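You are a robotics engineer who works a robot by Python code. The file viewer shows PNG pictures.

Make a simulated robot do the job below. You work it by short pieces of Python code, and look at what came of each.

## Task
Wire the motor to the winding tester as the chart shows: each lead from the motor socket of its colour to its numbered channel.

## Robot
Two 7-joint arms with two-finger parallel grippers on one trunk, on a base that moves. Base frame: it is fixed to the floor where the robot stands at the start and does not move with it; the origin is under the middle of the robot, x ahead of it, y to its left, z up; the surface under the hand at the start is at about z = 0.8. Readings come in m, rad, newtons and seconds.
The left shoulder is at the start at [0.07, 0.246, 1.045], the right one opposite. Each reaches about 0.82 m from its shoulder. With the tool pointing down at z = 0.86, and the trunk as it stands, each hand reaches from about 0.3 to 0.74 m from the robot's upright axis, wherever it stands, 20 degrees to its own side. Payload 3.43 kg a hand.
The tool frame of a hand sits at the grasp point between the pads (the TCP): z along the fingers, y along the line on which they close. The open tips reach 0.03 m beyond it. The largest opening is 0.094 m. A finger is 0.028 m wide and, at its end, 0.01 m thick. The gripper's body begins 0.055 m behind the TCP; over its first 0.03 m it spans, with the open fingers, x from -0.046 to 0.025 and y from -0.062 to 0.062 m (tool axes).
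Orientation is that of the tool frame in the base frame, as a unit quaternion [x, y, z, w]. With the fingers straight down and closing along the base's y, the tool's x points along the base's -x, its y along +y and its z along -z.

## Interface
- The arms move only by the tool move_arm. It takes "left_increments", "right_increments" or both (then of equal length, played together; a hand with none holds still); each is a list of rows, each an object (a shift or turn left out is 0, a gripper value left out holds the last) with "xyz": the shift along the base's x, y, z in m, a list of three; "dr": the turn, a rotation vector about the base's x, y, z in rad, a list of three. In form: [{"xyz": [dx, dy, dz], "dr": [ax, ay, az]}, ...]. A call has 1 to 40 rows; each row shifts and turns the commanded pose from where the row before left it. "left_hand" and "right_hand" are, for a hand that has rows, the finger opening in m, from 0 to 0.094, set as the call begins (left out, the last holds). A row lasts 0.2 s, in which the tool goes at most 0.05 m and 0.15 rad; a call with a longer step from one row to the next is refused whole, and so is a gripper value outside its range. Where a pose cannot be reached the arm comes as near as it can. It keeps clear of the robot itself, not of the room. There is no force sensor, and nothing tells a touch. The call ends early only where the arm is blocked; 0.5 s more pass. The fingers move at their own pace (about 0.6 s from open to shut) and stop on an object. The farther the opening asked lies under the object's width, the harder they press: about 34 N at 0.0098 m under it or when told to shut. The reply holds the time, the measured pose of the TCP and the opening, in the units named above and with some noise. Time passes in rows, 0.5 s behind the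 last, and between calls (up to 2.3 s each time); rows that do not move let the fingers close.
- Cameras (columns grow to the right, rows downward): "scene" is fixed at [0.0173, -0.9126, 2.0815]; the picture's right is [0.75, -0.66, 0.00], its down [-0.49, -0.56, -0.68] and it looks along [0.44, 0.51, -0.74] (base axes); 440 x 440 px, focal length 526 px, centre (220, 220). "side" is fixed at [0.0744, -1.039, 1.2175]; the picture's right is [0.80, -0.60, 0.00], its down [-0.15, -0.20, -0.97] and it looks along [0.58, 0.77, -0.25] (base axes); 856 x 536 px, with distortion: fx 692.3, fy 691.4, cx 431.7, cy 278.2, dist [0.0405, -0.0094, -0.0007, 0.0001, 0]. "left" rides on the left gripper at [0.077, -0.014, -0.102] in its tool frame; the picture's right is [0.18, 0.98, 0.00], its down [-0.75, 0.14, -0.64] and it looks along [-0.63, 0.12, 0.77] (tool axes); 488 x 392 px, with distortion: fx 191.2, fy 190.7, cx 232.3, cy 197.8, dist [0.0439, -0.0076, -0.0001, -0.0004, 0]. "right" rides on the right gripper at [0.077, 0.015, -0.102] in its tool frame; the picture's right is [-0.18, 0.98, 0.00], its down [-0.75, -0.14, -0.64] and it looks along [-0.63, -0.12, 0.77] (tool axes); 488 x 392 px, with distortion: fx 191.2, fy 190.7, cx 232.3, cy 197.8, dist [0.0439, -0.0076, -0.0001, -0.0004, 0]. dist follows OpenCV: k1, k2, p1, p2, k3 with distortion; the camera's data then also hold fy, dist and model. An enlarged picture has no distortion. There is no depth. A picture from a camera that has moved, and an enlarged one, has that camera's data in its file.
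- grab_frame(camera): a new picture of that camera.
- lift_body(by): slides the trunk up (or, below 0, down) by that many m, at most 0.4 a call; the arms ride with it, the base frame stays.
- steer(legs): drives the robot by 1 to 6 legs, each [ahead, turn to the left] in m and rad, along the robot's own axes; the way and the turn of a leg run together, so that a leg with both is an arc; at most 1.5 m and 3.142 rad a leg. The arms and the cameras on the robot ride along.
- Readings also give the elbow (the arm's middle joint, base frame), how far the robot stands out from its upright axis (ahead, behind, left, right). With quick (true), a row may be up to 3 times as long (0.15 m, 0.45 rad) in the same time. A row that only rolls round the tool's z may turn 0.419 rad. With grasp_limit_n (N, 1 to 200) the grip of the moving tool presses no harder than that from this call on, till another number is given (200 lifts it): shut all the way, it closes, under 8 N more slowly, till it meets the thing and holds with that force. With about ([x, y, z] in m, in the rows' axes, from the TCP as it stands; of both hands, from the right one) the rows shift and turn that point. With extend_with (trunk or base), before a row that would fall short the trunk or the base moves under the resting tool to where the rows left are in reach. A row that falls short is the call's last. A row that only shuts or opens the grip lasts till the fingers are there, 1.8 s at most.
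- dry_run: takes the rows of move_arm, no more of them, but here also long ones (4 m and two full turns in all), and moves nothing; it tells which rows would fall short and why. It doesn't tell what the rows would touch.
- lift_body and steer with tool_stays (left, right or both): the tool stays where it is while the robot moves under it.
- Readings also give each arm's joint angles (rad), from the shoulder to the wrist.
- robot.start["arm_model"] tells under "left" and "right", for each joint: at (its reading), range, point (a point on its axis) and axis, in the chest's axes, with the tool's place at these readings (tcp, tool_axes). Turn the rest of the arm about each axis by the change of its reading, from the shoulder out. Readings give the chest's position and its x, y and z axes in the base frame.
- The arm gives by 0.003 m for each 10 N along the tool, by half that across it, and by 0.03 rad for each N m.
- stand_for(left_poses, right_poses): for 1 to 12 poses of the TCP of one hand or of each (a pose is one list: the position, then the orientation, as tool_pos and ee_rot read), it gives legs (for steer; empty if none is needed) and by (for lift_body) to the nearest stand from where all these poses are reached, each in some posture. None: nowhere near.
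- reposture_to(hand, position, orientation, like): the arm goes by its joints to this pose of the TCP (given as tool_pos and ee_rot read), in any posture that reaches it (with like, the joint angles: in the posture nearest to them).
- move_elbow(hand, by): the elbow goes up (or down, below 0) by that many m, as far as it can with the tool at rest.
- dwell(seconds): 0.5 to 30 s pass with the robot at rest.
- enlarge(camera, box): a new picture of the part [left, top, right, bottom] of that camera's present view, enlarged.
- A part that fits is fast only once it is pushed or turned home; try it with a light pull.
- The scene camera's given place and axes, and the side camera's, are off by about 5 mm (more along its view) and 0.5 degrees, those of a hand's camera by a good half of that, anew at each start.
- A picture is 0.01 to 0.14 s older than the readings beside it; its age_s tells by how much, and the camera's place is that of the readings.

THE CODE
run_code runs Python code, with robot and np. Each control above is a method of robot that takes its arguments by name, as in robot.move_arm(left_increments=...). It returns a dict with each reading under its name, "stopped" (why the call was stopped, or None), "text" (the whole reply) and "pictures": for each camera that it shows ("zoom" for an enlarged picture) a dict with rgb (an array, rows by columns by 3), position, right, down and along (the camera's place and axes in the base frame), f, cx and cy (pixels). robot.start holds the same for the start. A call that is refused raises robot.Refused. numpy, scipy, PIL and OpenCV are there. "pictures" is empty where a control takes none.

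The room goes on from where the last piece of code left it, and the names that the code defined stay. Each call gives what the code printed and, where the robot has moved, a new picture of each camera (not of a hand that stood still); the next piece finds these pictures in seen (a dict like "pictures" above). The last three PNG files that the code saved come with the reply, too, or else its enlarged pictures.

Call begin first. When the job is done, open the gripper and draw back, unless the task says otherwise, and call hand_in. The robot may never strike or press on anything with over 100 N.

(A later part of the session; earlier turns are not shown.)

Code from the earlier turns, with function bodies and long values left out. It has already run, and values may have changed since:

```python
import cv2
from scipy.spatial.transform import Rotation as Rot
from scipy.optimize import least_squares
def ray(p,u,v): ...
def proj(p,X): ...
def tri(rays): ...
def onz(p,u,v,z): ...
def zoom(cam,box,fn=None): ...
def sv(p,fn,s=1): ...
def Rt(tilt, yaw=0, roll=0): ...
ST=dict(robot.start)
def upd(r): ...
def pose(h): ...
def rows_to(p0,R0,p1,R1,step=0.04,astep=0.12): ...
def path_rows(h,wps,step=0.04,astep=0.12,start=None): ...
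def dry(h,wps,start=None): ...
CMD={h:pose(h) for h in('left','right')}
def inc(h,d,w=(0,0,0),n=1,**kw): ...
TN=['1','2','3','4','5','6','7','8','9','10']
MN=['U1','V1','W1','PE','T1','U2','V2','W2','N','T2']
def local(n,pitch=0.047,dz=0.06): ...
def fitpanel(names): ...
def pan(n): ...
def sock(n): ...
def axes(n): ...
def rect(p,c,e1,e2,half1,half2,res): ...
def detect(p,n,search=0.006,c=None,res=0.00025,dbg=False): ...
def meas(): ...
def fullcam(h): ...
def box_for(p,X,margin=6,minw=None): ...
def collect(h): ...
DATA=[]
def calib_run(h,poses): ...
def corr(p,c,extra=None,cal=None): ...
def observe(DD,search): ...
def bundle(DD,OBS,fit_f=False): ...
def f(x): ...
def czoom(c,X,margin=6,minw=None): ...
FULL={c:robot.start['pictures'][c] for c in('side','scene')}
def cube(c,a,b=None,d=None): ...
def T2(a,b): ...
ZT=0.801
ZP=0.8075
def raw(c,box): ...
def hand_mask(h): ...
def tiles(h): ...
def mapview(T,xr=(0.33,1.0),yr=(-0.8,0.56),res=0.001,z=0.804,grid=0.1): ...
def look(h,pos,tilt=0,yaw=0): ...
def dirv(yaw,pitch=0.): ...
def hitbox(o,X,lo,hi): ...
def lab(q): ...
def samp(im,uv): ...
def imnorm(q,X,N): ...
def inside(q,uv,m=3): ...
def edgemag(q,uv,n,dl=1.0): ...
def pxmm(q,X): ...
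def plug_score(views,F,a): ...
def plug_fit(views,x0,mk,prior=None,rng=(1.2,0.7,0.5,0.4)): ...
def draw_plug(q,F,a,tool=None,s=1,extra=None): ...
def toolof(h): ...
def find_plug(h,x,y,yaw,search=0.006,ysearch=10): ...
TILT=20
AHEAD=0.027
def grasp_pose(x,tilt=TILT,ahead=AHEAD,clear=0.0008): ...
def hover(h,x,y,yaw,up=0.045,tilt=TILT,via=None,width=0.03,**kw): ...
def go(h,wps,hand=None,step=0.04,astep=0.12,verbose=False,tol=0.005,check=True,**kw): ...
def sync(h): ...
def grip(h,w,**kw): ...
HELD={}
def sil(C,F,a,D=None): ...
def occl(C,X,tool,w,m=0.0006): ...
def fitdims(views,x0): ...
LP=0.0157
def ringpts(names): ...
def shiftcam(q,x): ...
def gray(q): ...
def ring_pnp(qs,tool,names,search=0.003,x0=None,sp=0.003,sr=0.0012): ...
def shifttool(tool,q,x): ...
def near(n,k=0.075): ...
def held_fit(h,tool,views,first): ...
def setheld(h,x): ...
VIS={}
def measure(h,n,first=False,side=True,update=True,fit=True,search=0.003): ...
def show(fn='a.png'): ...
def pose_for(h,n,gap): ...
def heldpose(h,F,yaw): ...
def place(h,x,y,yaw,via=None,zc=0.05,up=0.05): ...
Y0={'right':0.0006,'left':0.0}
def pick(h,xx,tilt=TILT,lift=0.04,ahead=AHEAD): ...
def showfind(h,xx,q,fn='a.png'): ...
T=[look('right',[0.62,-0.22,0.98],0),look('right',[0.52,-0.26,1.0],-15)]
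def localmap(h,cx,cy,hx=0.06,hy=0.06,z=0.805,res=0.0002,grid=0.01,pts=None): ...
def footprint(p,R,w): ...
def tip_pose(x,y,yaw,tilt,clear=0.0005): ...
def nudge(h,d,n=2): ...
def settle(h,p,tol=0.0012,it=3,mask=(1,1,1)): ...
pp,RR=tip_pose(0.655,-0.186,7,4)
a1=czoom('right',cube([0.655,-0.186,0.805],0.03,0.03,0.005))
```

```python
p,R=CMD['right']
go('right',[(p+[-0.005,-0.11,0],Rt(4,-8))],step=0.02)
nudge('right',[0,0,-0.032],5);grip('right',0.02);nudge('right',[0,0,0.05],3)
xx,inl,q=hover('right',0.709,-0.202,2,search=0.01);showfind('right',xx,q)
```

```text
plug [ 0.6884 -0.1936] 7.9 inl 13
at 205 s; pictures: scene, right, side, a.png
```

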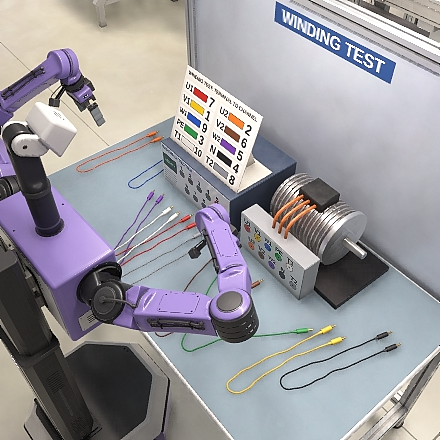

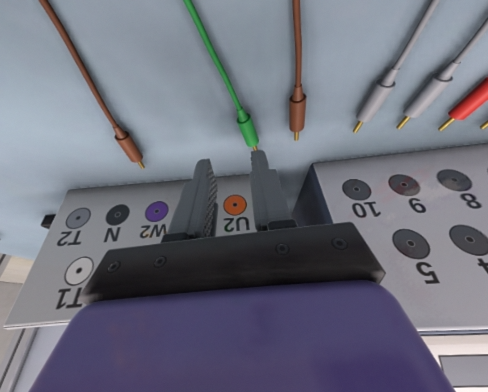

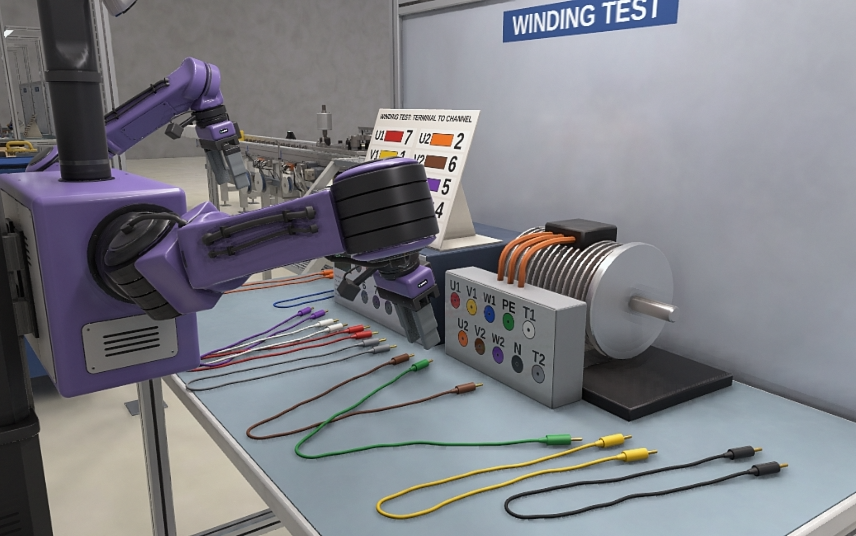

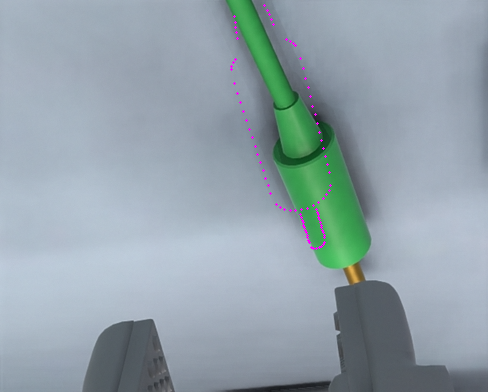

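```python
def colmask(rgb,c):
    hsv=cv2.cvtColor(rgb.astype(np.float32)/255,cv2.COLOR_RGB2HSV);H,S,V=hsv[...,0],hsv[...,1],hsv[...,2]
    return dict(yellow=(H>35)&(H<62)&(S>0.45),green=(H>100)&(H<165)&(S>0.3),brown=((H<32)|(H>355))&(S>0.25)&(S<0.78)&(V<0.8),orange=(H>10)&(H<36)&(S>0.6),
      red=((H>340)|(H<10))&(S>0.5),purple=(H>252)&(H<295)&(S>0.3),blue=(H>205)&(H<240)&(S>0.5),white=(S<0.13)&(V>0.68),grey=(S<0.16)&(V>0.3)&(V<0.88),black=(V<0.42)&(S<0.35))[c]
def find_plug(h,col,x,y,yaw,search=0.025,ysearch=25,q=None):
    c=np.array([x,y,ZP])-dirv(np.radians(yaw))*0.012;half=search+0.036;res=0.0004
    tool=toolof(h)
    if q is None: q=czoom(h,cube(c,half*0.85,half*0.85,0.003),margin=1)
    e1,e2=np.array([1.,0,0]),np.array([0,1.,0]);im=rect(q,c,e1,e2,half,half,res);n0=im.shape[0]//2
    L=cv2.GaussianBlur(cv2.cvtColor(im.astype(np.float32)/255,cv2.COLOR_RGB2Lab),(0,0),0.8)
    gx=np.gradient(L,axis=1);gy=np.gradient(L,axis=0)
    A,B=np.meshgrid((np.arange(im.shape[1])-n0)*res,(np.arange(im.shape[0])-n0)*res);P=c+A.reshape(-1,1)*e1+B.reshape(-1,1)*e2
    val=(inside(q,proj(q,P),4)&~occl(q['position'],P,tool[0],tool[1],0.002)).reshape(A.shape)
    G=[cv2.dilate(np.sqrt(np.minimum(np.linalg.norm(gx*np.cos(t)+gy*np.sin(t),axis=2),12))*val,np.ones((2,2))) for t in np.arange(12)*np.pi/12]
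    cm=(colmask(im,col)&val).astype(np.float32);ks=int(search/res);best=(-1,)
    def topl(X):
        d=X-q['position'];return q['position']+d*((ZP-q['position'][2])/d[:,2])[:,None]
    for t in np.arange(yaw-ysearch,yaw+ysearch+0.1,3):
        a=dirv(np.radians(t));F=c+a*0.012;X,N,W=sil(q['position'],F,a);U=(topl(X)-c)[:,:2]/res;Nn=(topl(X+N*1e-4)-topl(X))[:,:2]
        k=np.round(np.arctan2(Nn[:,1],Nn[:,0])/np.pi*12).astype(int)%12;S=np.zeros((2*ks+1,2*ks+1),np.float32);C=S.copy()
        sl=lambda M,u:M[n0+int(round(u[1]))-ks:n0+int(round(u[1]))+ks+1,n0+int(round(u[0]))-ks:n0+int(round(u[0]))+ks+1]
        for u,kk,w in zip(U,k,W):
            if abs(u).max()<n0-ks-1: S+=min(w,1)*sl(G[kk],u)
        nn=np.array([-a[1],a[0],0]);I=[F-a*s+nn*v for s in(0.002,0.008,0.014,0.02,0.026) for v in(-0.004,0,0.004)]
        for X_ in I: C+=sl(cm,(X_-c)[:2]/res)/len(I)
        S*=0.3+0.7*np.minimum(C/0.8,1);j,i=np.unravel_index(S.argmax(),S.shape)
        if S.max()>best[0]: best=(S.max(),F[0]+(i-ks)*res,F[1]+(j-ks)*res,np.radians(t))
    b=np.array(best[1:]);mk=lambda x:(np.array([x[0],x[1],ZP]),dirv(x[2]));F,a=mk(b)
    q=czoom(h,np.vstack([cube(F+a*0.016,0.012,None,0.005),cube(F-a*0.04,0.012,None,0.005)]),margin=2)
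    xx,inl=plug_fit([(q,tool)],b,mk,rng=(1.5,1.0,0.6,0.4))
    return xx,inl[0],q
def hover(h,col,x,y,yaw,up=0.075,tilt=TILT,via=None,width=0.03,**kw):
    p,R=grasp_pose([x,y,np.radians(yaw)],tilt);p=p+[0,0,up]-dirv(np.radians(yaw))*0.005
    go(h,(via or [])+[(p,R)],hand=width);upd(robot.dwell(seconds=0.5))
    xx,inl,q=find_plug(h,col,x,y,yaw,**kw);print(col,'plug',xx[:2],round(np.degrees(xx[2]),1),'inl',inl)
    return xx,inl,q
def pick(h,xx,tilt=TILT,lift=0.04,ahead=AHEAD,width=None):
    p,R=grasp_pose(xx,tilt,ahead);p=p-R.apply([0,Y0[h],0])
    go(h,[(p+[0,0,0.045],R),(p+[0,0,0.016],R)],step=0.015,hand=width);settle(h,p+[0,0,0.016],0.0015,2)
    nudge(h,[0,0,-0.016],4);e=pose(h)[0]-p
    if e[2]>0.0012: nudge(h,[0,0,-min(e[2],0.002)*0.7]);e=pose(h)[0]-p
    w=grip(h,0.0);upd(robot.dwell(seconds=0.5));w=ST[h+'_grip_width']
    g=dict(F=R.inv().apply(np.r_[xx[:2],ZP+0.0005]-p-e/2),a=R.inv().apply(dirv(xx[2])));g['F'][1]=Y0[h];g['a'][1]=0;g['a']/=np.linalg.norm(g['a'])
    HELD[h]=g
    if not 0.009<w<0.0135: raise Exception('bad grip %s'%w)
    if lift: nudge(h,[0,0,lift],3)
    print('picked: err',np.round(e*1000,1),'w',w,ST[h+'_grip_width'],'elbow',ST[h+'_elbow'],'chest z',ST['chest position'][2])
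xx,inl,q=hover('right','green',0.705,-0.19,10);showfind('right',xx,q)
assert inl>55
pick('right',xx)
place('right',0.70,-0.468,-22,via=[heldpose('right',[0.68,-0.30,ZP+0.07],-10)])
go('right',[([0.64,-0.35,0.95],Rt(15,0))])
```

```text
green plug [ 0.7052 -0.1839] 12.8 inl 85
picked: err [-0.3 -0.3  0.1] w 0.0114 0.0114 elbow [0.4371, -0.4836, 1.1209] chest z 1.0411
at 220 s; pictures: scene, right, side, a.png
```

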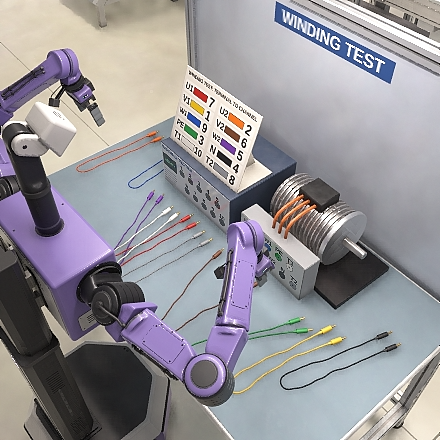

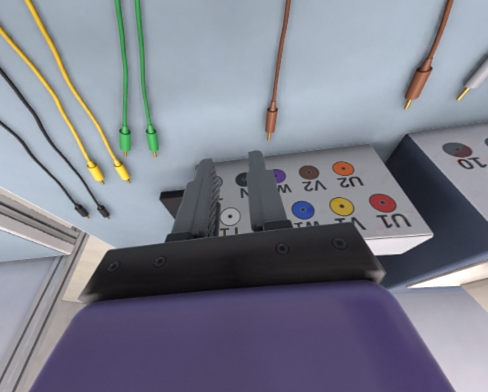

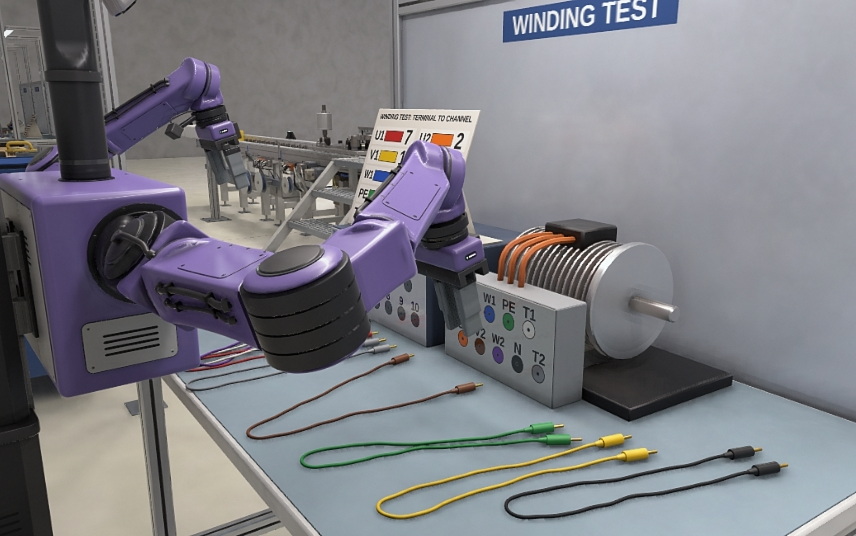

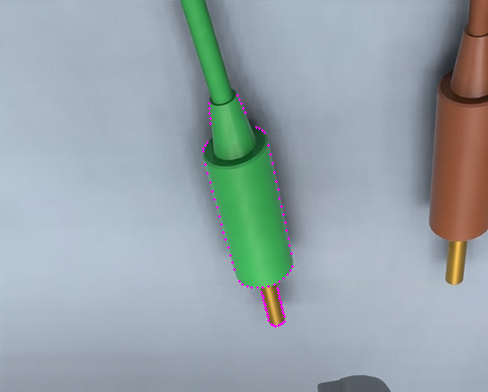

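```python
def sideF(u,v): return onz(corr(FULL['side'],'side'),u,v,ZP)
def measure(h,n,first=False,side=True,update=True,fit=True,search=0.003,quiet=False):
    upd(robot.dwell(seconds=0.5));tool=toolof(h);(p,R),w=tool
    f=corr(fullcam(h),h);nx,ny,nz=axes(n);c=sock(n)
    names=near(n,0.125);zs=(-0.016,0.02) if n in TN[5:]+MN[5:] else (-0.076,0.016);qs=[]
    for lo,hi in((-0.108,0.016),(-0.016,0.108)):
        if sum(lo+0.02<(sock(m)-c)@ny<hi-0.005 and abs((sock(m)-c)@ny)>0.01 for m in names)==0: continue
        qs.append(raw(h,box_for(f,np.array([c+ny*a+nz*b for a in(lo,hi) for b in zs]),2)))
    xc,ni,nt=ring_pnp(qs,tool,names,search);qr=qs[-1]
    tool=shifttool(tool,qr,xc);(p,R),w=tool;F=p+R.apply(HELD[h]['F']);a=R.apply(HELD[h]['a']);inl=None
    VIS.update(qr=shiftcam(qr,xc),names=names,tool=tool,q1=None,q2=None)
    if fit:
        Xb=np.vstack([cube(F+a*0.016,0.008),cube(F-a*0.04,0.008)])
        q1=shiftcam(raw(h,box_for(f,Xb,2)),xc);views=[q1];VIS['q1']=q1
        if side: VIS['q2']=czoom('side',Xb);views.append(VIS['q2'])
        x,inl,(F,a)=held_fit(h,tool,views,first)
        if update: setheld(h,x)
    tip=F+a*LP;B=np.array([nx,ny,nz]);e=B@(tip-c);al=B@a
    VIS.update(F=F,a=a,n=n)
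    if not quiet: print(f'{n}: tip {np.round(e*1000,2)} ang {np.round(np.degrees(al[1:]),1)} rings {ni}/{nt} dcam {np.round(xc[:3]*1000,1)} plug {inl} inhand {np.round((R.inv().apply(F-p))*1000,1)}')
    return dict(e=e,al=al,ni=ni,inl=inl,F=F,a=a,tool=tool,xc=xc)
def approach(h,n,via=None,gap=0.008):
    p,R=pose_for(h,n,gap);nx=axes(n)[0]
    go(h,(via or [])+[(p-nx*0.03+[0,0,0.015],R)],step=0.025);go(h,[(p,R)],step=0.012)
F0=sideF(474,386);print(F0)
xx,inl,q=hover('right','brown',F0[0],F0[1],-8);assert inl>55
pick('right',xx);approach('right','V2')
m=measure('right','V2',first=True);m=measure('right','V2');show()
```

```text
[ 0.7065 -0.3051  0.8075]
brown plug [ 0.7044 -0.3067] -7.6 inl 75
picked: err [ 2.2 -1.   0.8] w 0.0114 0.0114 elbow [0.3687, -0.523, 1.0776] chest z 1.0403
V2: tip [-7.47 -1.88 -1.46] ang [-0.4 -1.6] rings 90/143 dcam [ 0. -0. -0.] plug [20, 30] inhand [-14.3   0.3  34.8]
V2: tip [-7.46 -1.85 -1.31] ang [-0.4 -1.5] rings 87/137 dcam [ 0. -0. -0.] plug [21, 29] inhand [-14.3   0.3  34.8]
at 231 s; pictures: scene, right, side, a.png
```

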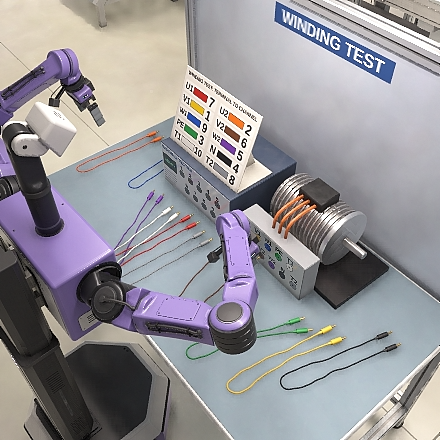

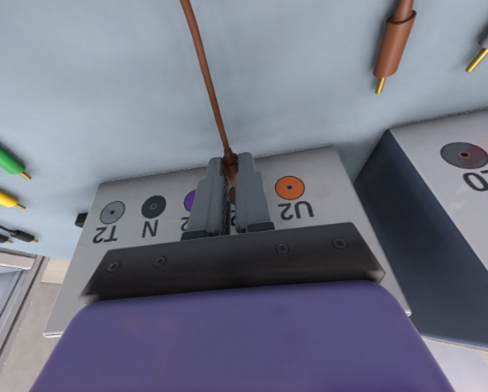

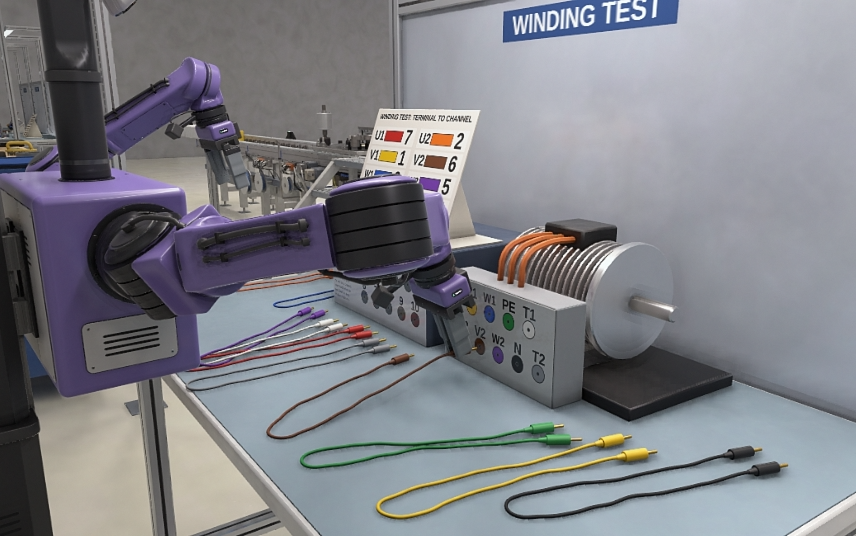

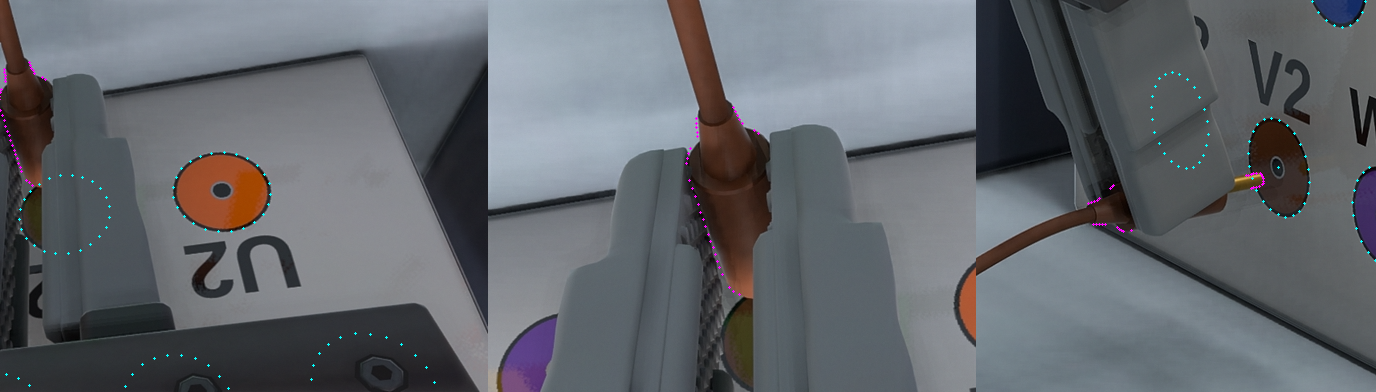

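```python
def ring_pnp(qs,tool,names,search=0.003,x0=None,sp=0.003,sr=0.0012):
    X0,N0=ringpts(names);S=[]
    for q in qs:
        gray(q);ok=((X0-q['position'])@q['along']>0.05)&inside(q,proj(q,X0),8)
        if tool: ok&=~occl(q['position'],X0,tool[0],tool[1],0.0015)
        if ok.sum(): S.append((q,X0[ok],N0[ok]))
    x=np.zeros(6) if x0 is None else np.array(x0)
    if not S: return x,0,0
    def sc(x):
        s=0
        for q,X,N in S:
            qq=shiftcam(q,x);s+=np.clip(samp(q['g'],proj(qq,X+N*0.0005))-samp(q['g'],proj(qq,X-N*0.0005)),-25,25).sum()
        return s
    if search:
        g=np.arange(-search,search+1e-6,0.0006);x=max([x+np.r_[0,a,b,0,0,0] for a in g for b in g],key=sc)
        x=max([x+np.r_[S[0][0]['along']*t,0,0,0] for t in np.arange(-search,search+1e-6,0.001)],key=sc)
    for w in(0.0012,0.0007,0.0004):
        M=[]
        for q,X,N in S:
            qq=shiftcam(q,x);t=np.arange(-w-0.0002,w+0.00021,0.00005)
            P=X[:,None]+t[None,:,None]*N[:,None];v=samp(q['g'],proj(qq,P.reshape(-1,3)).reshape(len(X),len(t),2))[...,0]
            d=v[:,4:]-v[:,:-4];j=d.argmax(1);dm=d.max(1);ok=(j>0)&(j<d.shape[1]-1)&(dm>3)
            e=proj(qq,P[np.arange(len(X)),j+2]);tg=proj(qq,X+np.cross(N,[1,0,0])*1e-4)-proj(qq,X);n=np.stack([tg[:,1],-tg[:,0]],1);n/=np.linalg.norm(n,axis=1)[:,None]
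            M.append((q,X[ok],e[ok],n[ok]))
        def f(x): return np.concatenate([((proj(shiftcam(q,x),X)-e)*n).sum(1)/0.4 for q,X,e,n in M if len(X)]+[x[:3]/sp,x[3:]/sr])
        x=x+least_squares(lambda d:f(x+d*1e-3),np.zeros(6),loss='cauchy',max_nfev=25).x*1e-3
    r=f(x)[:-6];return x,int((abs(r)<1.5).sum()),len(r)
def measure(h,n,first=False,side=True,update=True,fit=True,search=0.003,quiet=False):
    upd(robot.dwell(seconds=0.5));tool=toolof(h);(p,R),w=tool
    f=corr(fullcam(h),h);nx,ny,nz=axes(n);c=sock(n)
    names=near(n,0.125);zs=(-0.016,0.02) if n in TN[5:]+MN[5:] else (-0.076,0.016);qs=[]
    for lo,hi in((-0.108,0.016),(-0.016,0.108)):
        if sum(lo+0.02<(sock(m)-c)@ny<hi-0.005 and abs((sock(m)-c)@ny)>0.01 for m in names)==0: continue
        qs.append(raw(h,box_for(f,np.array([c+ny*a+nz*b for a in(lo,hi) for b in zs]),2)))
    xc,ni,nt=ring_pnp(qs,tool,names,search);qr=qs[-1]
    tool=shifttool(tool,qr,xc);(p,R),w=tool;F=p+R.apply(HELD[h]['F']);a=R.apply(HELD[h]['a']);inl=None;st=''
    VIS.update(qr=shiftcam(qr,xc),names=names,tool=tool,q1=None,q2=None)
    if fit:
        Xb=np.vstack([cube(F+a*0.016,0.008),cube(F-a*0.04,0.008)])
        q1=shiftcam(raw(h,box_for(f,Xb,2)),xc);views=[q1];VIS['q1']=q1
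        if side:
            q2=czoom('side',Xb);xs,si,sn=ring_pnp([q2],tool,names,0,sp=0.0005,sr=1e-5)
            if si>40: q2=shiftcam(q2,xs)
            st=f'side {si}/{sn} {np.round([xs[:3]@q2["right"]*1000,xs[:3]@q2["down"]*1000],2)}';VIS['q2']=q2;views.append(q2)
        x,inl,(F,a)=held_fit(h,tool,views,first)
        if update: setheld(h,x)
    tip=F+a*LP;B=np.array([nx,ny,nz]);e=B@(tip-c);al=B@a
    VIS.update(F=F,a=a,n=n)
    if not quiet: print(f'{n}: tip {np.round(e*1000,2)} ang {np.round(np.degrees(al[1:]),1)} rings {ni}/{nt} {np.round(xc[:3]*1000,1)} {st} plug {inl} inhand {np.round((R.inv().apply(F-p))*1000,1)}')
    return dict(e=e,al=al,ni=ni,inl=inl,F=F,a=a,tool=tool,xc=xc)
HELD['right']['F'][1]=Y0['right'];HELD['right']['a'][1]=0
m=measure('right','V2',first=True);m=measure('right','V2');m=measure('right','V2');show()
```

```text
V2: tip [-7.22 -1.79 -1.38] ang [-0.2 -1.6] rings 143/146 [0.2 0.1 0.1] side 319/335 [0.07 0.02] plug [22, 28] inhand [-14.4   0.5  35. ]
V2: tip [-7.33 -1.83 -1.33] ang [-0.2 -1.6] rings 141/145 [ 0.1 -0.1  0.2] side 319/335 [0.05 0.01] plug [20, 31] inhand [-14.3   0.4  35. ]
V2: tip [-7.36 -1.93 -1.3 ] ang [-0.3 -1.5] rings 142/145 [ 0.1 -0.1  0.1] side 319/335 [0.08 0.03] plug [20, 30] inhand [-14.3   0.3  34.9]
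at 233 s; pictures: scene, side, a.png
```

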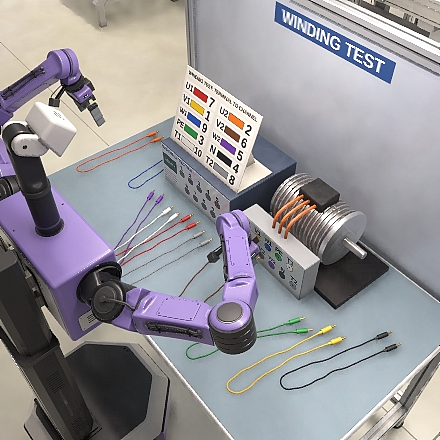

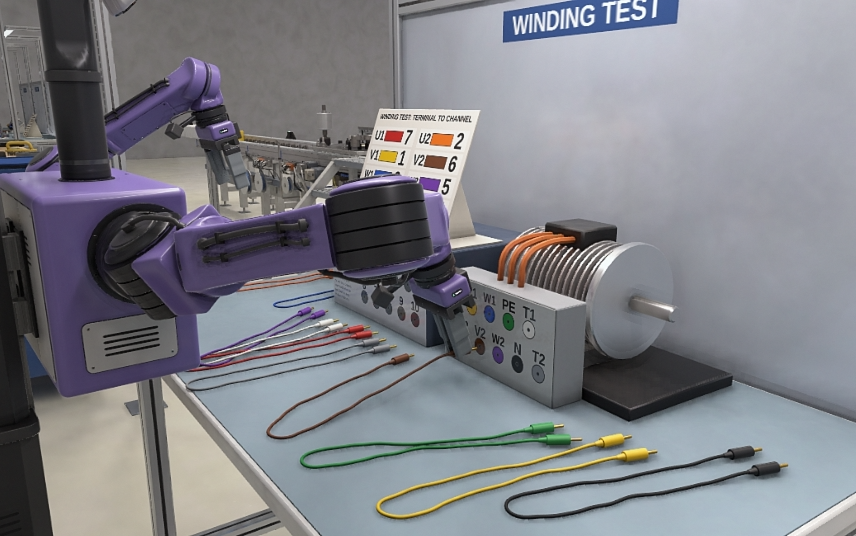

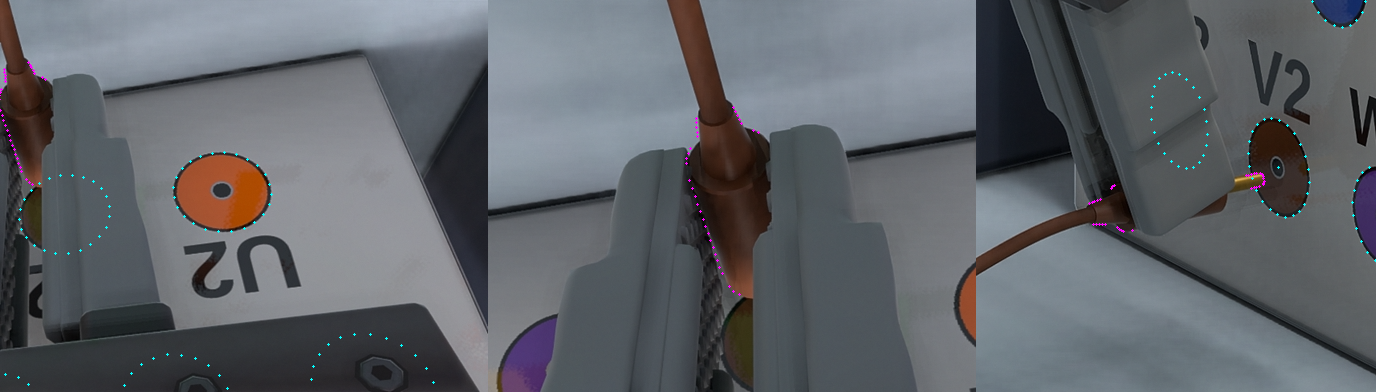

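```python
Y0['right']=0.0005;YAW0={'right':0.0,'left':0.0}
def held_fit(h,tool,views,first):
    (p,R),w=tool;g=HELD[h];pit0=np.arctan2(g['a'][2],-g['a'][0])
    def mk(x): return p+R.apply(x[:3]),R.apply([-np.cos(x[3])*np.cos(x[4]),np.sin(x[4]),np.sin(x[3])*np.cos(x[4])])
    x0=np.r_[g['F'][0],Y0[h],g['F'][2],pit0,YAW0[h]];V=[(q,tool) for q in views];xs=x0
    if first:
        a=g['a'];up=np.array([-a[2],0,a[0]])
        c=[x0+np.r_[a*u+up*v,np.radians(t),0] for u in np.arange(-0.003,0.0031,0.00075) for v in np.arange(-0.003,0.0031,0.00075) for t in(-4,-2,0,2,4)]
        xs=max(c,key=lambda x:plug_score(V,*mk(x)))
    sg=np.array([0.003,LATS[h],0.003,0.06,LATS[h]*20]) if first else np.array([0.0008,LATS[h],0.0008,0.015,LATS[h]*20])
    x,inl=plug_fit(V,xs,mk,prior=lambda x:(x-x0)/sg,rng=(0.9,0.6,0.4) if first else (0.8,0.4))
    return x,inl,mk(x)
LATS={'right':0.00012,'left':0.0006}
def level(h,n,m):
    nx,ny,nz=axes(n);w=np.cross(m['a'],nx);p,R=CMD[h];M=Rot.from_rotvec(w);tip=p+R.apply(HELD[h]['F']+HELD[h]['a']*LP)
    go(h,[(tip+M.apply(p-tip),M*R)],astep=0.02,check=False)
def pmove(h,n,d,k=2): nudge(h,np.array(axes(n)).T@np.array(d),k)
def servo(h,n,m,gap=0.002,tol=0.00035,it=10,**kw):
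    for i in range(it):
        e=m['e']-[-gap,0,0]
        if np.hypot(e[1],e[2])<tol and abs(e[0])<0.0009: break
        g=1.0 if np.linalg.norm(e)>0.0012 else 0.7
        pmove(h,n,-e*g,3 if np.linalg.norm(e)>0.003 else 2);m=measure(h,n,**kw)
    return m
level('right','V2',m);m=measure('right','V2');m=servo('right','V2',m)
pmove('right','V2',[-m['e'][0]+0.002,0,0],3);m=measure('right','V2');show()
```

```text
V2: tip [-8.9  -3.58 -0.21] ang [-0.2  0.5] rings 150/159 [-1.1 -0.6  0.2] side 322/333 [ 0.04 -0.  ] plug [17, 24] inhand [-13.9   0.5  34. ]
V2: tip [-0.35  1.21 -0.06] ang [ 0.4 -0.2] rings 144/147 [ 0.3 -0.  -0.8] side 312/322 [-0.    0.04] plug [23, 31] inhand [-14.8   1.   35. ]
V2: tip [-3.16 -1.33 -0.66] ang [ 0.5 -0.3] rings 135/139 [-0.4 -0.3  0.1] side 315/324 [-0.02  0.03] plug [10, 28] inhand [-14.1   0.6  35.7]
V2: tip [-1.26  1.09 -0.52] ang [ 0.6 -0.5] rings 132/141 [-0.7  1.2 -0.1] side 315/332 [0.08 0.04] plug [14, 31] inhand [-15.5  -0.1  35.9]
V2: tip [-2.38 -0.35 -1.42] ang [-0.4 -1.1] rings 122/130 [-0.6 -0.8 -0.6] side 305/324 [0.08 0.02] plug [27, 23] inhand [-16.    1.   35.8]
V2: tip [-1.36  0.7   1.  ] ang [ 0.4 -0.2] rings 134/137 [-0.8 -0.2 -0.1] side 326/340 [-0.    0.08] plug [20, 32] inhand [-15.7   1.   35.5]
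V2: tip [0.73 1.39 2.98] ang [ 0.6 -0.2] rings 155/159 [0.7 0.4 1. ] side 323/338 [-0.03  0.06] plug [11, 7] inhand [-15.4   0.5  35.5]
V2: tip [-4.05 -1.26 -2.28] ang [ 0.5 -0.5] rings 132/137 [-0.8  0.5 -0.4] side 327/335 [0.01 0.01] plug [20, 32] inhand [-16.3  -0.2  36.1]
V2: tip [-2.63  0.49  0.32] ang [ 0.6 -0.2] rings 135/136 [0.5 0.6 0.2] side 330/343 [0.06 0.07] plug [18, 32] inhand [-14.4  -0.5  35.6]
V2: tip [-2.04 -0.47  0.26] ang [ 0.3 -0.2] rings 133/136 [-0.8  0.6  0.2] side 314/331 [0.06 0.04] plug [23, 31] inhand [-15.5   0.2  36. ]
V2: tip [-1.99 -0.31  0.27] ang [ 0.5 -0.2] rings 134/136 [-0.9  0.6  0.2] side 324/331 [-0.02  0.03] plug [23, 34] inhand [-15.6   0.3  36. ]
V2: tip [ 3.11  0.15 -0.24] ang [ 0.3 -0. ] rings 152/156 [0.8 1.7 0.2] side 303/320 [0.05 0.06] plug [19, 26] inhand [-14.7  -0.5  35.6]
at 248 s; pictures: scene, right, side, a.png
```

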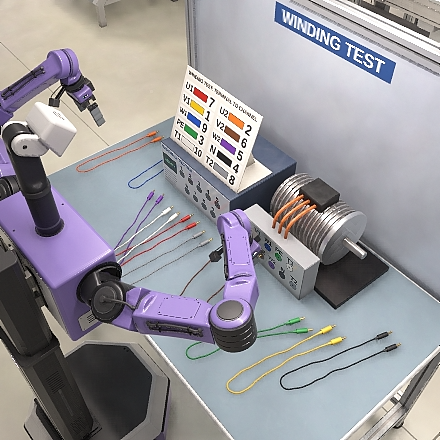

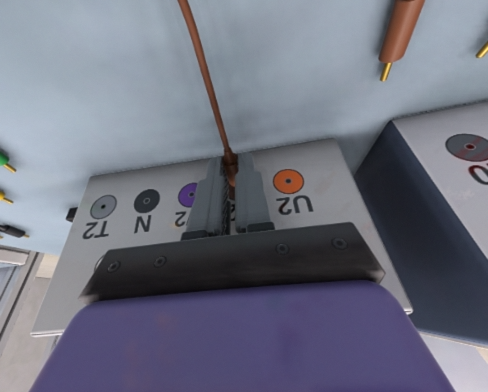

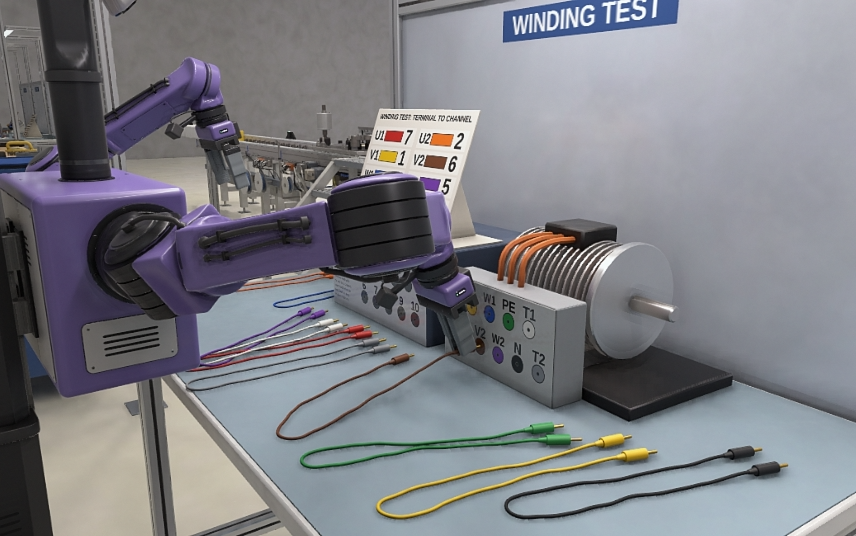

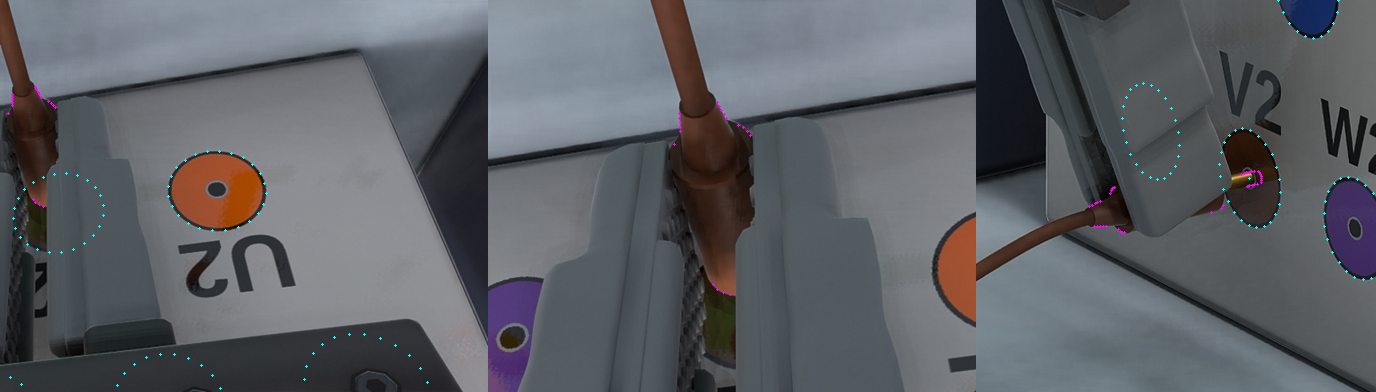

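```python
MOUNT={}
for h in('left','right'):
    t=[];rr=[]
    for d in DATA:
        if d['h']!=h or not d['zs']: continue
        q=corr(d['zs'][0][1],h);B=np.stack([q['right'],q['down'],q['along']],1);p,R=d['tcp']
        t.append(B.T@(p-q['position']));rr.append(Rot.from_matrix(B.T)*R)
    t=np.array(t);Rm=Rot.concatenate(rr).mean();MOUNT[h]=(t.mean(0),Rm)
    print(h,t.mean(0),t.std(0)*1000,np.degrees(np.std([(r*Rm.inv()).as_rotvec() for r in rr],0)))
def tool_from(q,h):
    B=np.stack([q['right'],q['down'],q['along']],1);return ((q['position']+B@MOUNT[h][0],Rot.from_matrix(B)*MOUNT[h][1]),ST[h+'_grip_width'])
for i in range(4):
    upd(robot.dwell(seconds=0.5));a=corr(fullcam('right'),'right');b=raw('right',[200,140,282,206])
    print(pose('right')[0],tool_from(a,'right')[0][0],tool_from(b,'right')[0][0])
```

```text
left [ 0.0012 -0.0037  0.1326] [0.9957 0.9197 0.8485] [0.0731 0.0935 0.1014]
right [ 0.0002 -0.004   0.1317] [0.7527 0.8532 0.678 ] [0.0806 0.0995 0.0858]
[ 0.7179 -0.2564  0.8732] [ 0.7167 -0.2569  0.8731] [ 0.7167 -0.2569  0.8731]
[ 0.7179 -0.2564  0.8732] [ 0.7167 -0.2569  0.8731] [ 0.7167 -0.2569  0.8731]
[ 0.718  -0.2564  0.8732] [ 0.7167 -0.2569  0.8731] [ 0.7167 -0.2569  0.8731]
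[ 0.7179 -0.2564  0.8732] [ 0.7167 -0.2569  0.8731] [ 0.7167 -0.2569  0.8731]
at 250 s; pictures: scene, side, 659_zoom.png, 662_zoom.png, 665_zoom.png
```

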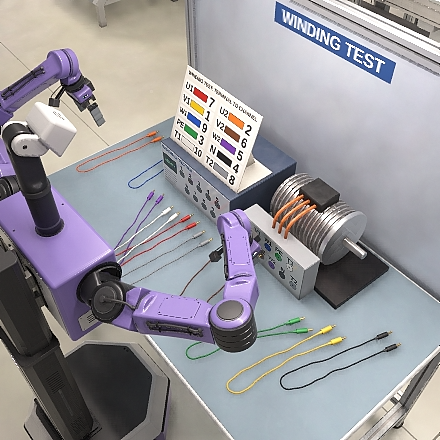

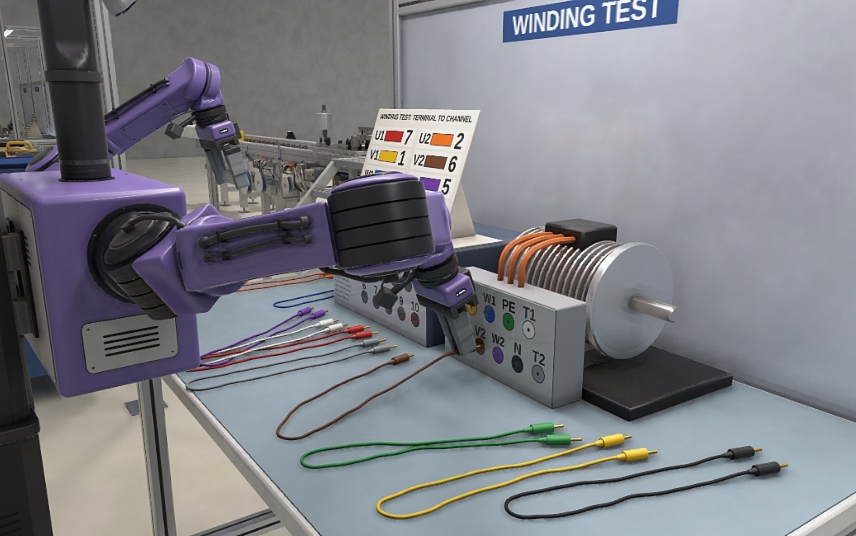

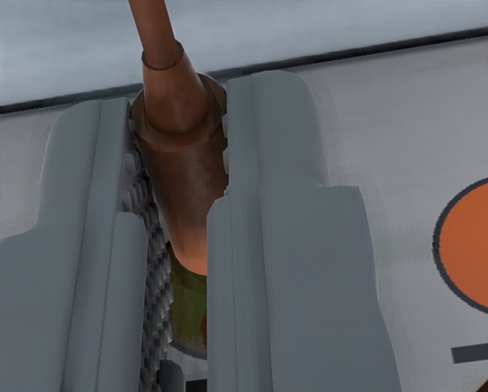

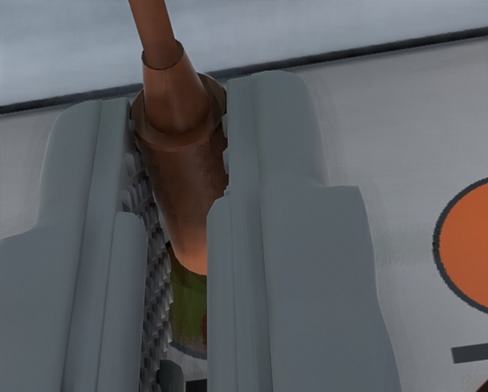

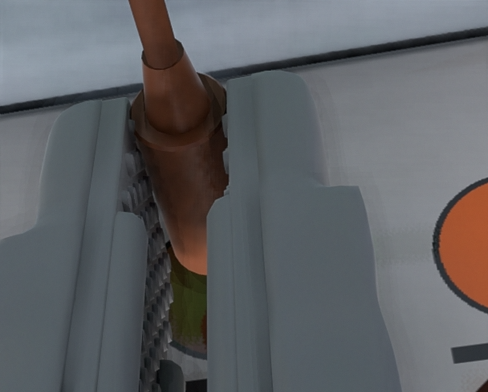

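```python
def toolof(h): return tool_from(corr(fullcam(h),h),h)
def measure(h,n,first=False,side=True,update=True,fit=True,search=0.003,quiet=False):
    upd(robot.dwell(seconds=0.5))
    f=corr(fullcam(h),h);tool=tool_from(f,h);nx,ny,nz=axes(n);c=sock(n)
    names=near(n,0.125);zs=(-0.016,0.02) if n in TN[5:]+MN[5:] else (-0.076,0.016);qs=[]
    for lo,hi in((-0.108,0.016),(-0.016,0.108)):
        if sum(lo+0.02<(sock(m)-c)@ny<hi-0.005 and abs((sock(m)-c)@ny)>0.01 for m in names)==0: continue
        qs.append(raw(h,box_for(f,np.array([c+ny*a+nz*b for a in(lo,hi) for b in zs]),2)))
    xc,ni,nt=ring_pnp(qs,tool,names,search,sp=0.0015);qr=shiftcam(qs[-1],xc)
    tool=tool_from(qr,h);(p,R),w=tool;F=p+R.apply(HELD[h]['F']);a=R.apply(HELD[h]['a']);inl=None;st=''
    VIS.update(qr=qr,names=names,tool=tool,q1=None,q2=None)
    if fit:
        Xb=np.vstack([cube(F+a*0.016,0.008),cube(F-a*0.04,0.008)])
        q1=raw(h,box_for(f,Xb,2));q1.update({k:qr[k] for k in('position','right','down','along')});views=[q1];VIS['q1']=q1
        if side:
            q2=czoom('side',Xb);xs,si,sn=ring_pnp([q2],tool,names,0,sp=0.0005,sr=1e-5)
            if si>40: q2=shiftcam(q2,xs)
            st=f'side {si}/{sn} {np.round([xs[:3]@q2["right"]*1000,xs[:3]@q2["down"]*1000],1)}';VIS['q2']=q2;views.append(q2)
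        x,inl,(F,a)=held_fit(h,tool,views,first)
        if update: setheld(h,x)
    tip=F+a*LP;B=np.array([nx,ny,nz]);e=B@(tip-c);al=B@a;lag=B@(CMD[h][0]-p)
    VIS.update(F=F,a=a,n=n)
    if not quiet: print(f'{n}: tip {np.round(e*1000,2)} ang {np.round(np.degrees(al[1:]),1)} cmd-true {np.round(lag*1000,1)} rings {ni}/{nt} {st} plug {inl} inhand {np.round((R.inv().apply(F-p))*1000,1)}')
    return dict(e=e,al=al,ni=ni,inl=inl,F=F,a=a,tool=tool,xc=xc,lag=lag)
LATS['right']=0.0005
m=measure('right','V2',first=True);m=measure('right','V2')
for i in range(3):
    lag0=m['lag'][0];pmove('right','V2',[0.003,0,0],3);m=measure('right','V2')
    if m['lag'][0]>0.004: break
show()
```

```text
V2: tip [ 2.97  0.   -0.09] ang [0.2 0.4] cmd-true [-0.6  1.5 -0.5] rings 142/146 side 308/317 [-0.  0.] plug [20, 25] inhand [-15.8   0.   36. ]
V2: tip [ 2.99  0.02 -0.1 ] ang [0.2 0.3] cmd-true [-0.6  1.5 -0.5] rings 143/146 side 307/317 [0. 0.] plug [20, 27] inhand [-15.8   0.   36. ]
V2: tip [ 4.79 -0.08 -0.15] ang [0.3 0.2] cmd-true [ 0.5  1.6 -0.7] rings 152/155 side 303/316 [0.1 0. ] plug [18, 27] inhand [-15.7   0.   36. ]
V2: tip [ 8.58 -0.12 -0.14] ang [0.3 0.2] cmd-true [ 0.2  1.7 -0.7] rings 158/161 side 291/307 [0. 0.] plug [18, 23] inhand [-16.2   0.   36.2]
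V2: tip [9.29 0.09 0.37] ang [0.6 0.5] cmd-true [ 1.5  1.8 -0.7] rings 167/169 side 293/303 [-0.  0.] plug [19, 18] inhand [-15.4   0.2  35.5]
at 255 s; pictures: scene, right, side, a.png
```

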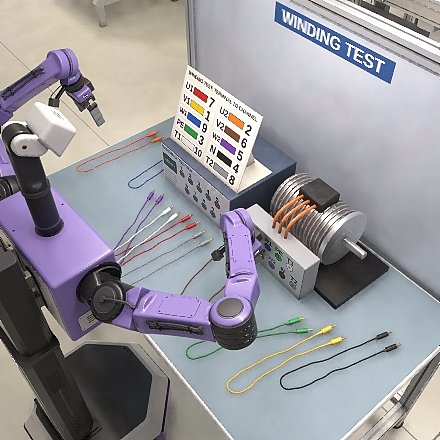

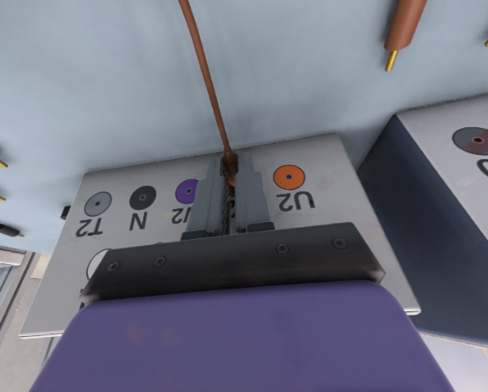

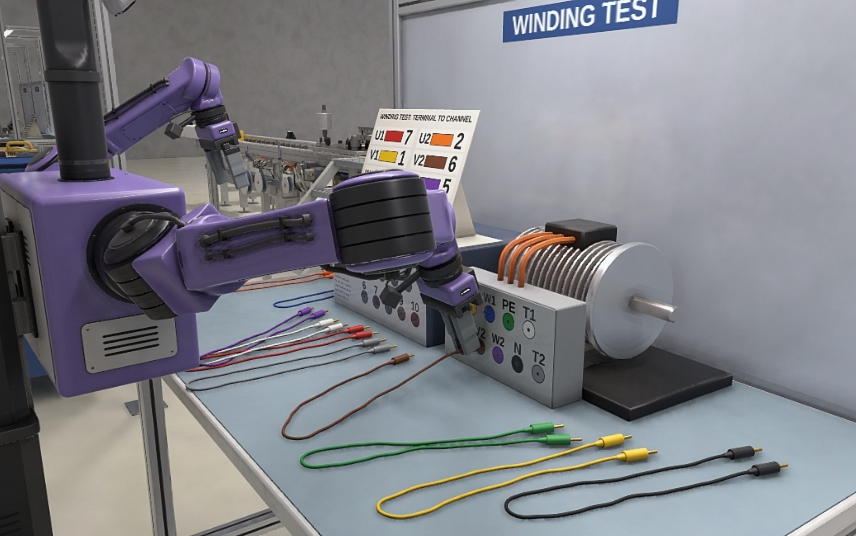

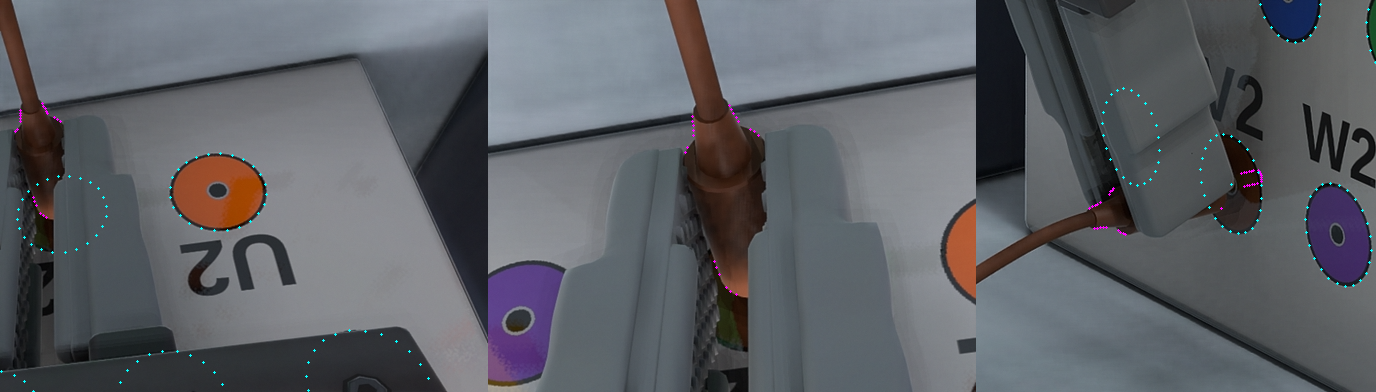

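```python
_occl=occl;CUT=[None]
def occl(C,X,tool,w,m=0.0006):
    hit=_occl(C,X,tool,w,m)
    if CUT[0] is not None and m<0.001: hit=hit|((X-sock(CUT[0]))@axes(CUT[0])[0]>-0.0015)
    return hit
CUT[0]='V2';Y0['right']=0.0001;LATS['right']=0.0002
m=measure('right','V2')
for i in range(5):
    pmove('right','V2',[0.002,-0.0003*(i<2),0],3);m=measure('right','V2')
    if m['lag'][0]>0.004: break
show()
```

```text
V2: tip [ 9.55 -0.01  0.18] ang [0.5 0.3] cmd-true [ 1.5  1.8 -0.8] rings 167/169 side 290/303 [-0. -0.] plug [20, 16] inhand [-15.6   0.1  35.8]
V2: tip [10.57 -0.05  0.17] ang [0.3 0.4] cmd-true [ 2.5  1.5 -0.7] rings 162/168 side 293/303 [-0.  0.] plug [20, 16] inhand [-15.6   0.1  35.7]
V2: tip [11.31 -0.01  0.12] ang [0.4 0.1] cmd-true [ 3.7  1.2 -0.9] rings 164/167 side 292/301 [0. 0.] plug [20, 16] inhand [-15.7   0.1  35.8]
V2: tip [13.99  0.01  0.08] ang [0.4 0. ] cmd-true [ 3.   1.1 -1. ] rings 172/174 side 265/285 [-0.1  0. ] plug [21, 16] inhand [-15.7   0.1  35.8]
V2: tip [15.94 -0.02 -0.01] ang [ 0.3 -0.1] cmd-true [ 3.  1. -1.] rings 172/174 side 271/283 [-0.1  0. ] plug [18, 15] inhand [-15.6   0.1  35.9]
V2: tip [15.87  0.02 -0.02] ang [ 0.4 -0.1] cmd-true [ 4.8  1.1 -1. ] rings 177/178 side 271/283 [0. 0.] plug [17, 15] inhand [-15.4   0.1  35.8]
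at 262 s; pictures: scene, right, side, a.png
```

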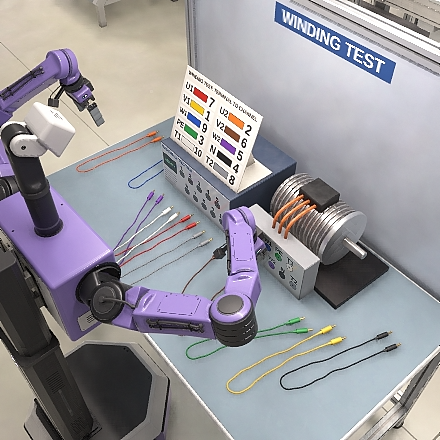

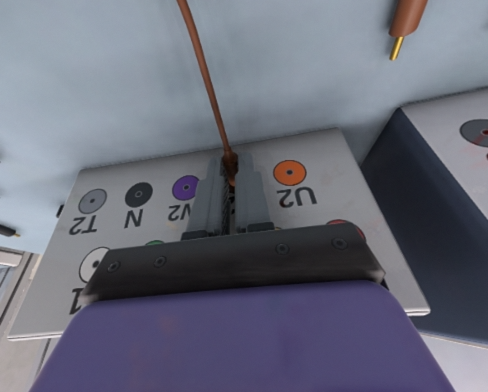

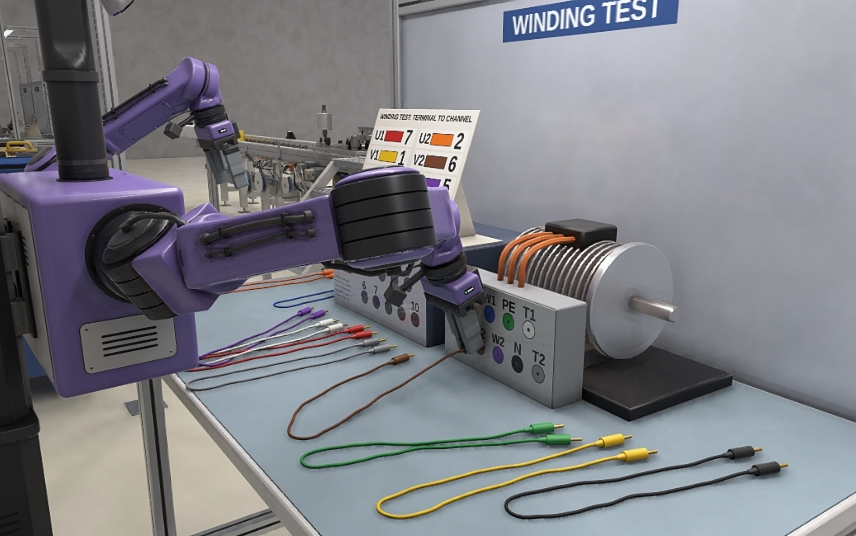

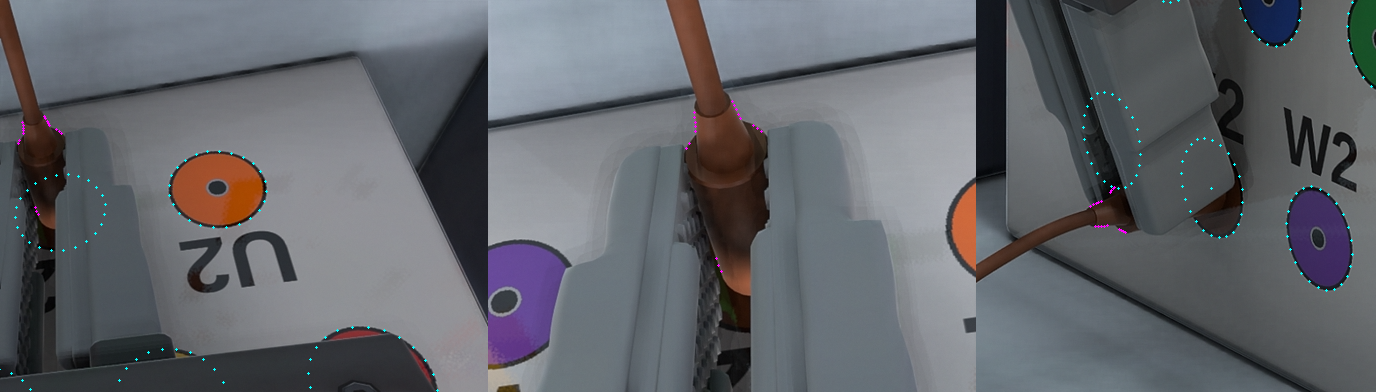

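```python
pmove('right','V2',[-m['lag'][0]-0.0012,-m['lag'][1]*0.5,-m['lag'][2]*0.5],4);m=measure('right','V2')
pmove('right','V2',[-m['lag'][0]+0.001,0,0],2);m=measure('right','V2')
def seated(n,h=None,fn=None):
    nx,ny,nz=axes(n);c=sock(n);CUT[0]=n;tool=toolof(h) if h else ((np.array([0,0,3.]),Rt(0)),0.05)
    Xb=np.vstack([cube(c,0.016),cube(c-nx*0.045,0.01)]);V=[]
    q2=czoom('side',Xb);xs,si,sn=ring_pnp([q2],tool,near(n,0.1),0,sp=0.0005,sr=1e-5);q2=shiftcam(q2,xs) if si>40 else q2;V.append((q2,tool))
    if h:
        q1=czoom(h,np.array([c+ny*a+nz*b-nx*d for a in(-0.062,0.062) for b in(-0.016,0.016) for d in(0,0.042)]),2);xc,ni,nt=ring_pnp([q1],tool,near(n,0.1),0.002,sp=0.0015);q1=shiftcam(q1,xc);tool=tool_from(q1,h);V=[(q2,tool),(q1,tool)]
    mk=lambda x:(c+nx*x[0]+ny*x[1]+nz*x[2],dirv(pan(n)[3]+x[3],x[4]))
    x0=max([np.r_[d,0,0,0,0] for d in np.arange(-0.012,0.0021,0.0005)],key=lambda x:plug_score(V,*mk(x)))
    x,inl=plug_fit(V,x0,mk,prior=lambda x:x[1:]/[0.0004,0.0004,0.03,0.03],rng=(0.9,0.6,0.4))
    print(n,'face offset mm',np.round(x[:3]*1000,2),'ang',np.round(np.degrees(x[3:]),1),inl)
    if fn:
        im=draw_plug(q2,*mk(x),tool);u,v=proj(q2,c-nx*0.015)[0];u=int(np.clip(u-200,0,im.shape[1]-400));v=int(np.clip(v-196,0,im.shape[0]-392))
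        sv(np.hstack([im[v:v+392,u:u+400]]+([draw_plug(q1,*mk(x),tool)] if h else [])),fn)
    CUT[0]=None;return x
def release(h,n):
    grip(h,0.022);HELD.pop(h,None);nx=axes(n)[0]
    nudge(h,np.array([0,0,0.03])-nx*0.012,3);nudge(h,np.array([0,0,0.02])-nx*0.012,2);upd(robot.dwell(seconds=0.5))
release('right','V2');seated('V2','right','a.png')
```

```text
V2: tip [15.98 -0.    0.02] ang [0.3 0.3] cmd-true [-1.1  0.5 -0.3] rings 176/180 side 275/283 [0. 0.] plug [18, 14] inhand [-15.3   0.1  35.9]
V2: tip [15.99 -0.03 -0.14] ang [ 0.4 -0. ] cmd-true [ 0.9  0.6 -0.4] rings 177/179 side 270/283 [-0.  0.] plug [18, 14] inhand [-15.3   0.1  36. ]
V2 face offset mm [ 0.15 -0.    0.07] ang [0.7 0.2] [43, 46]
at 268 s; pictures: scene, right, side, a.png
```

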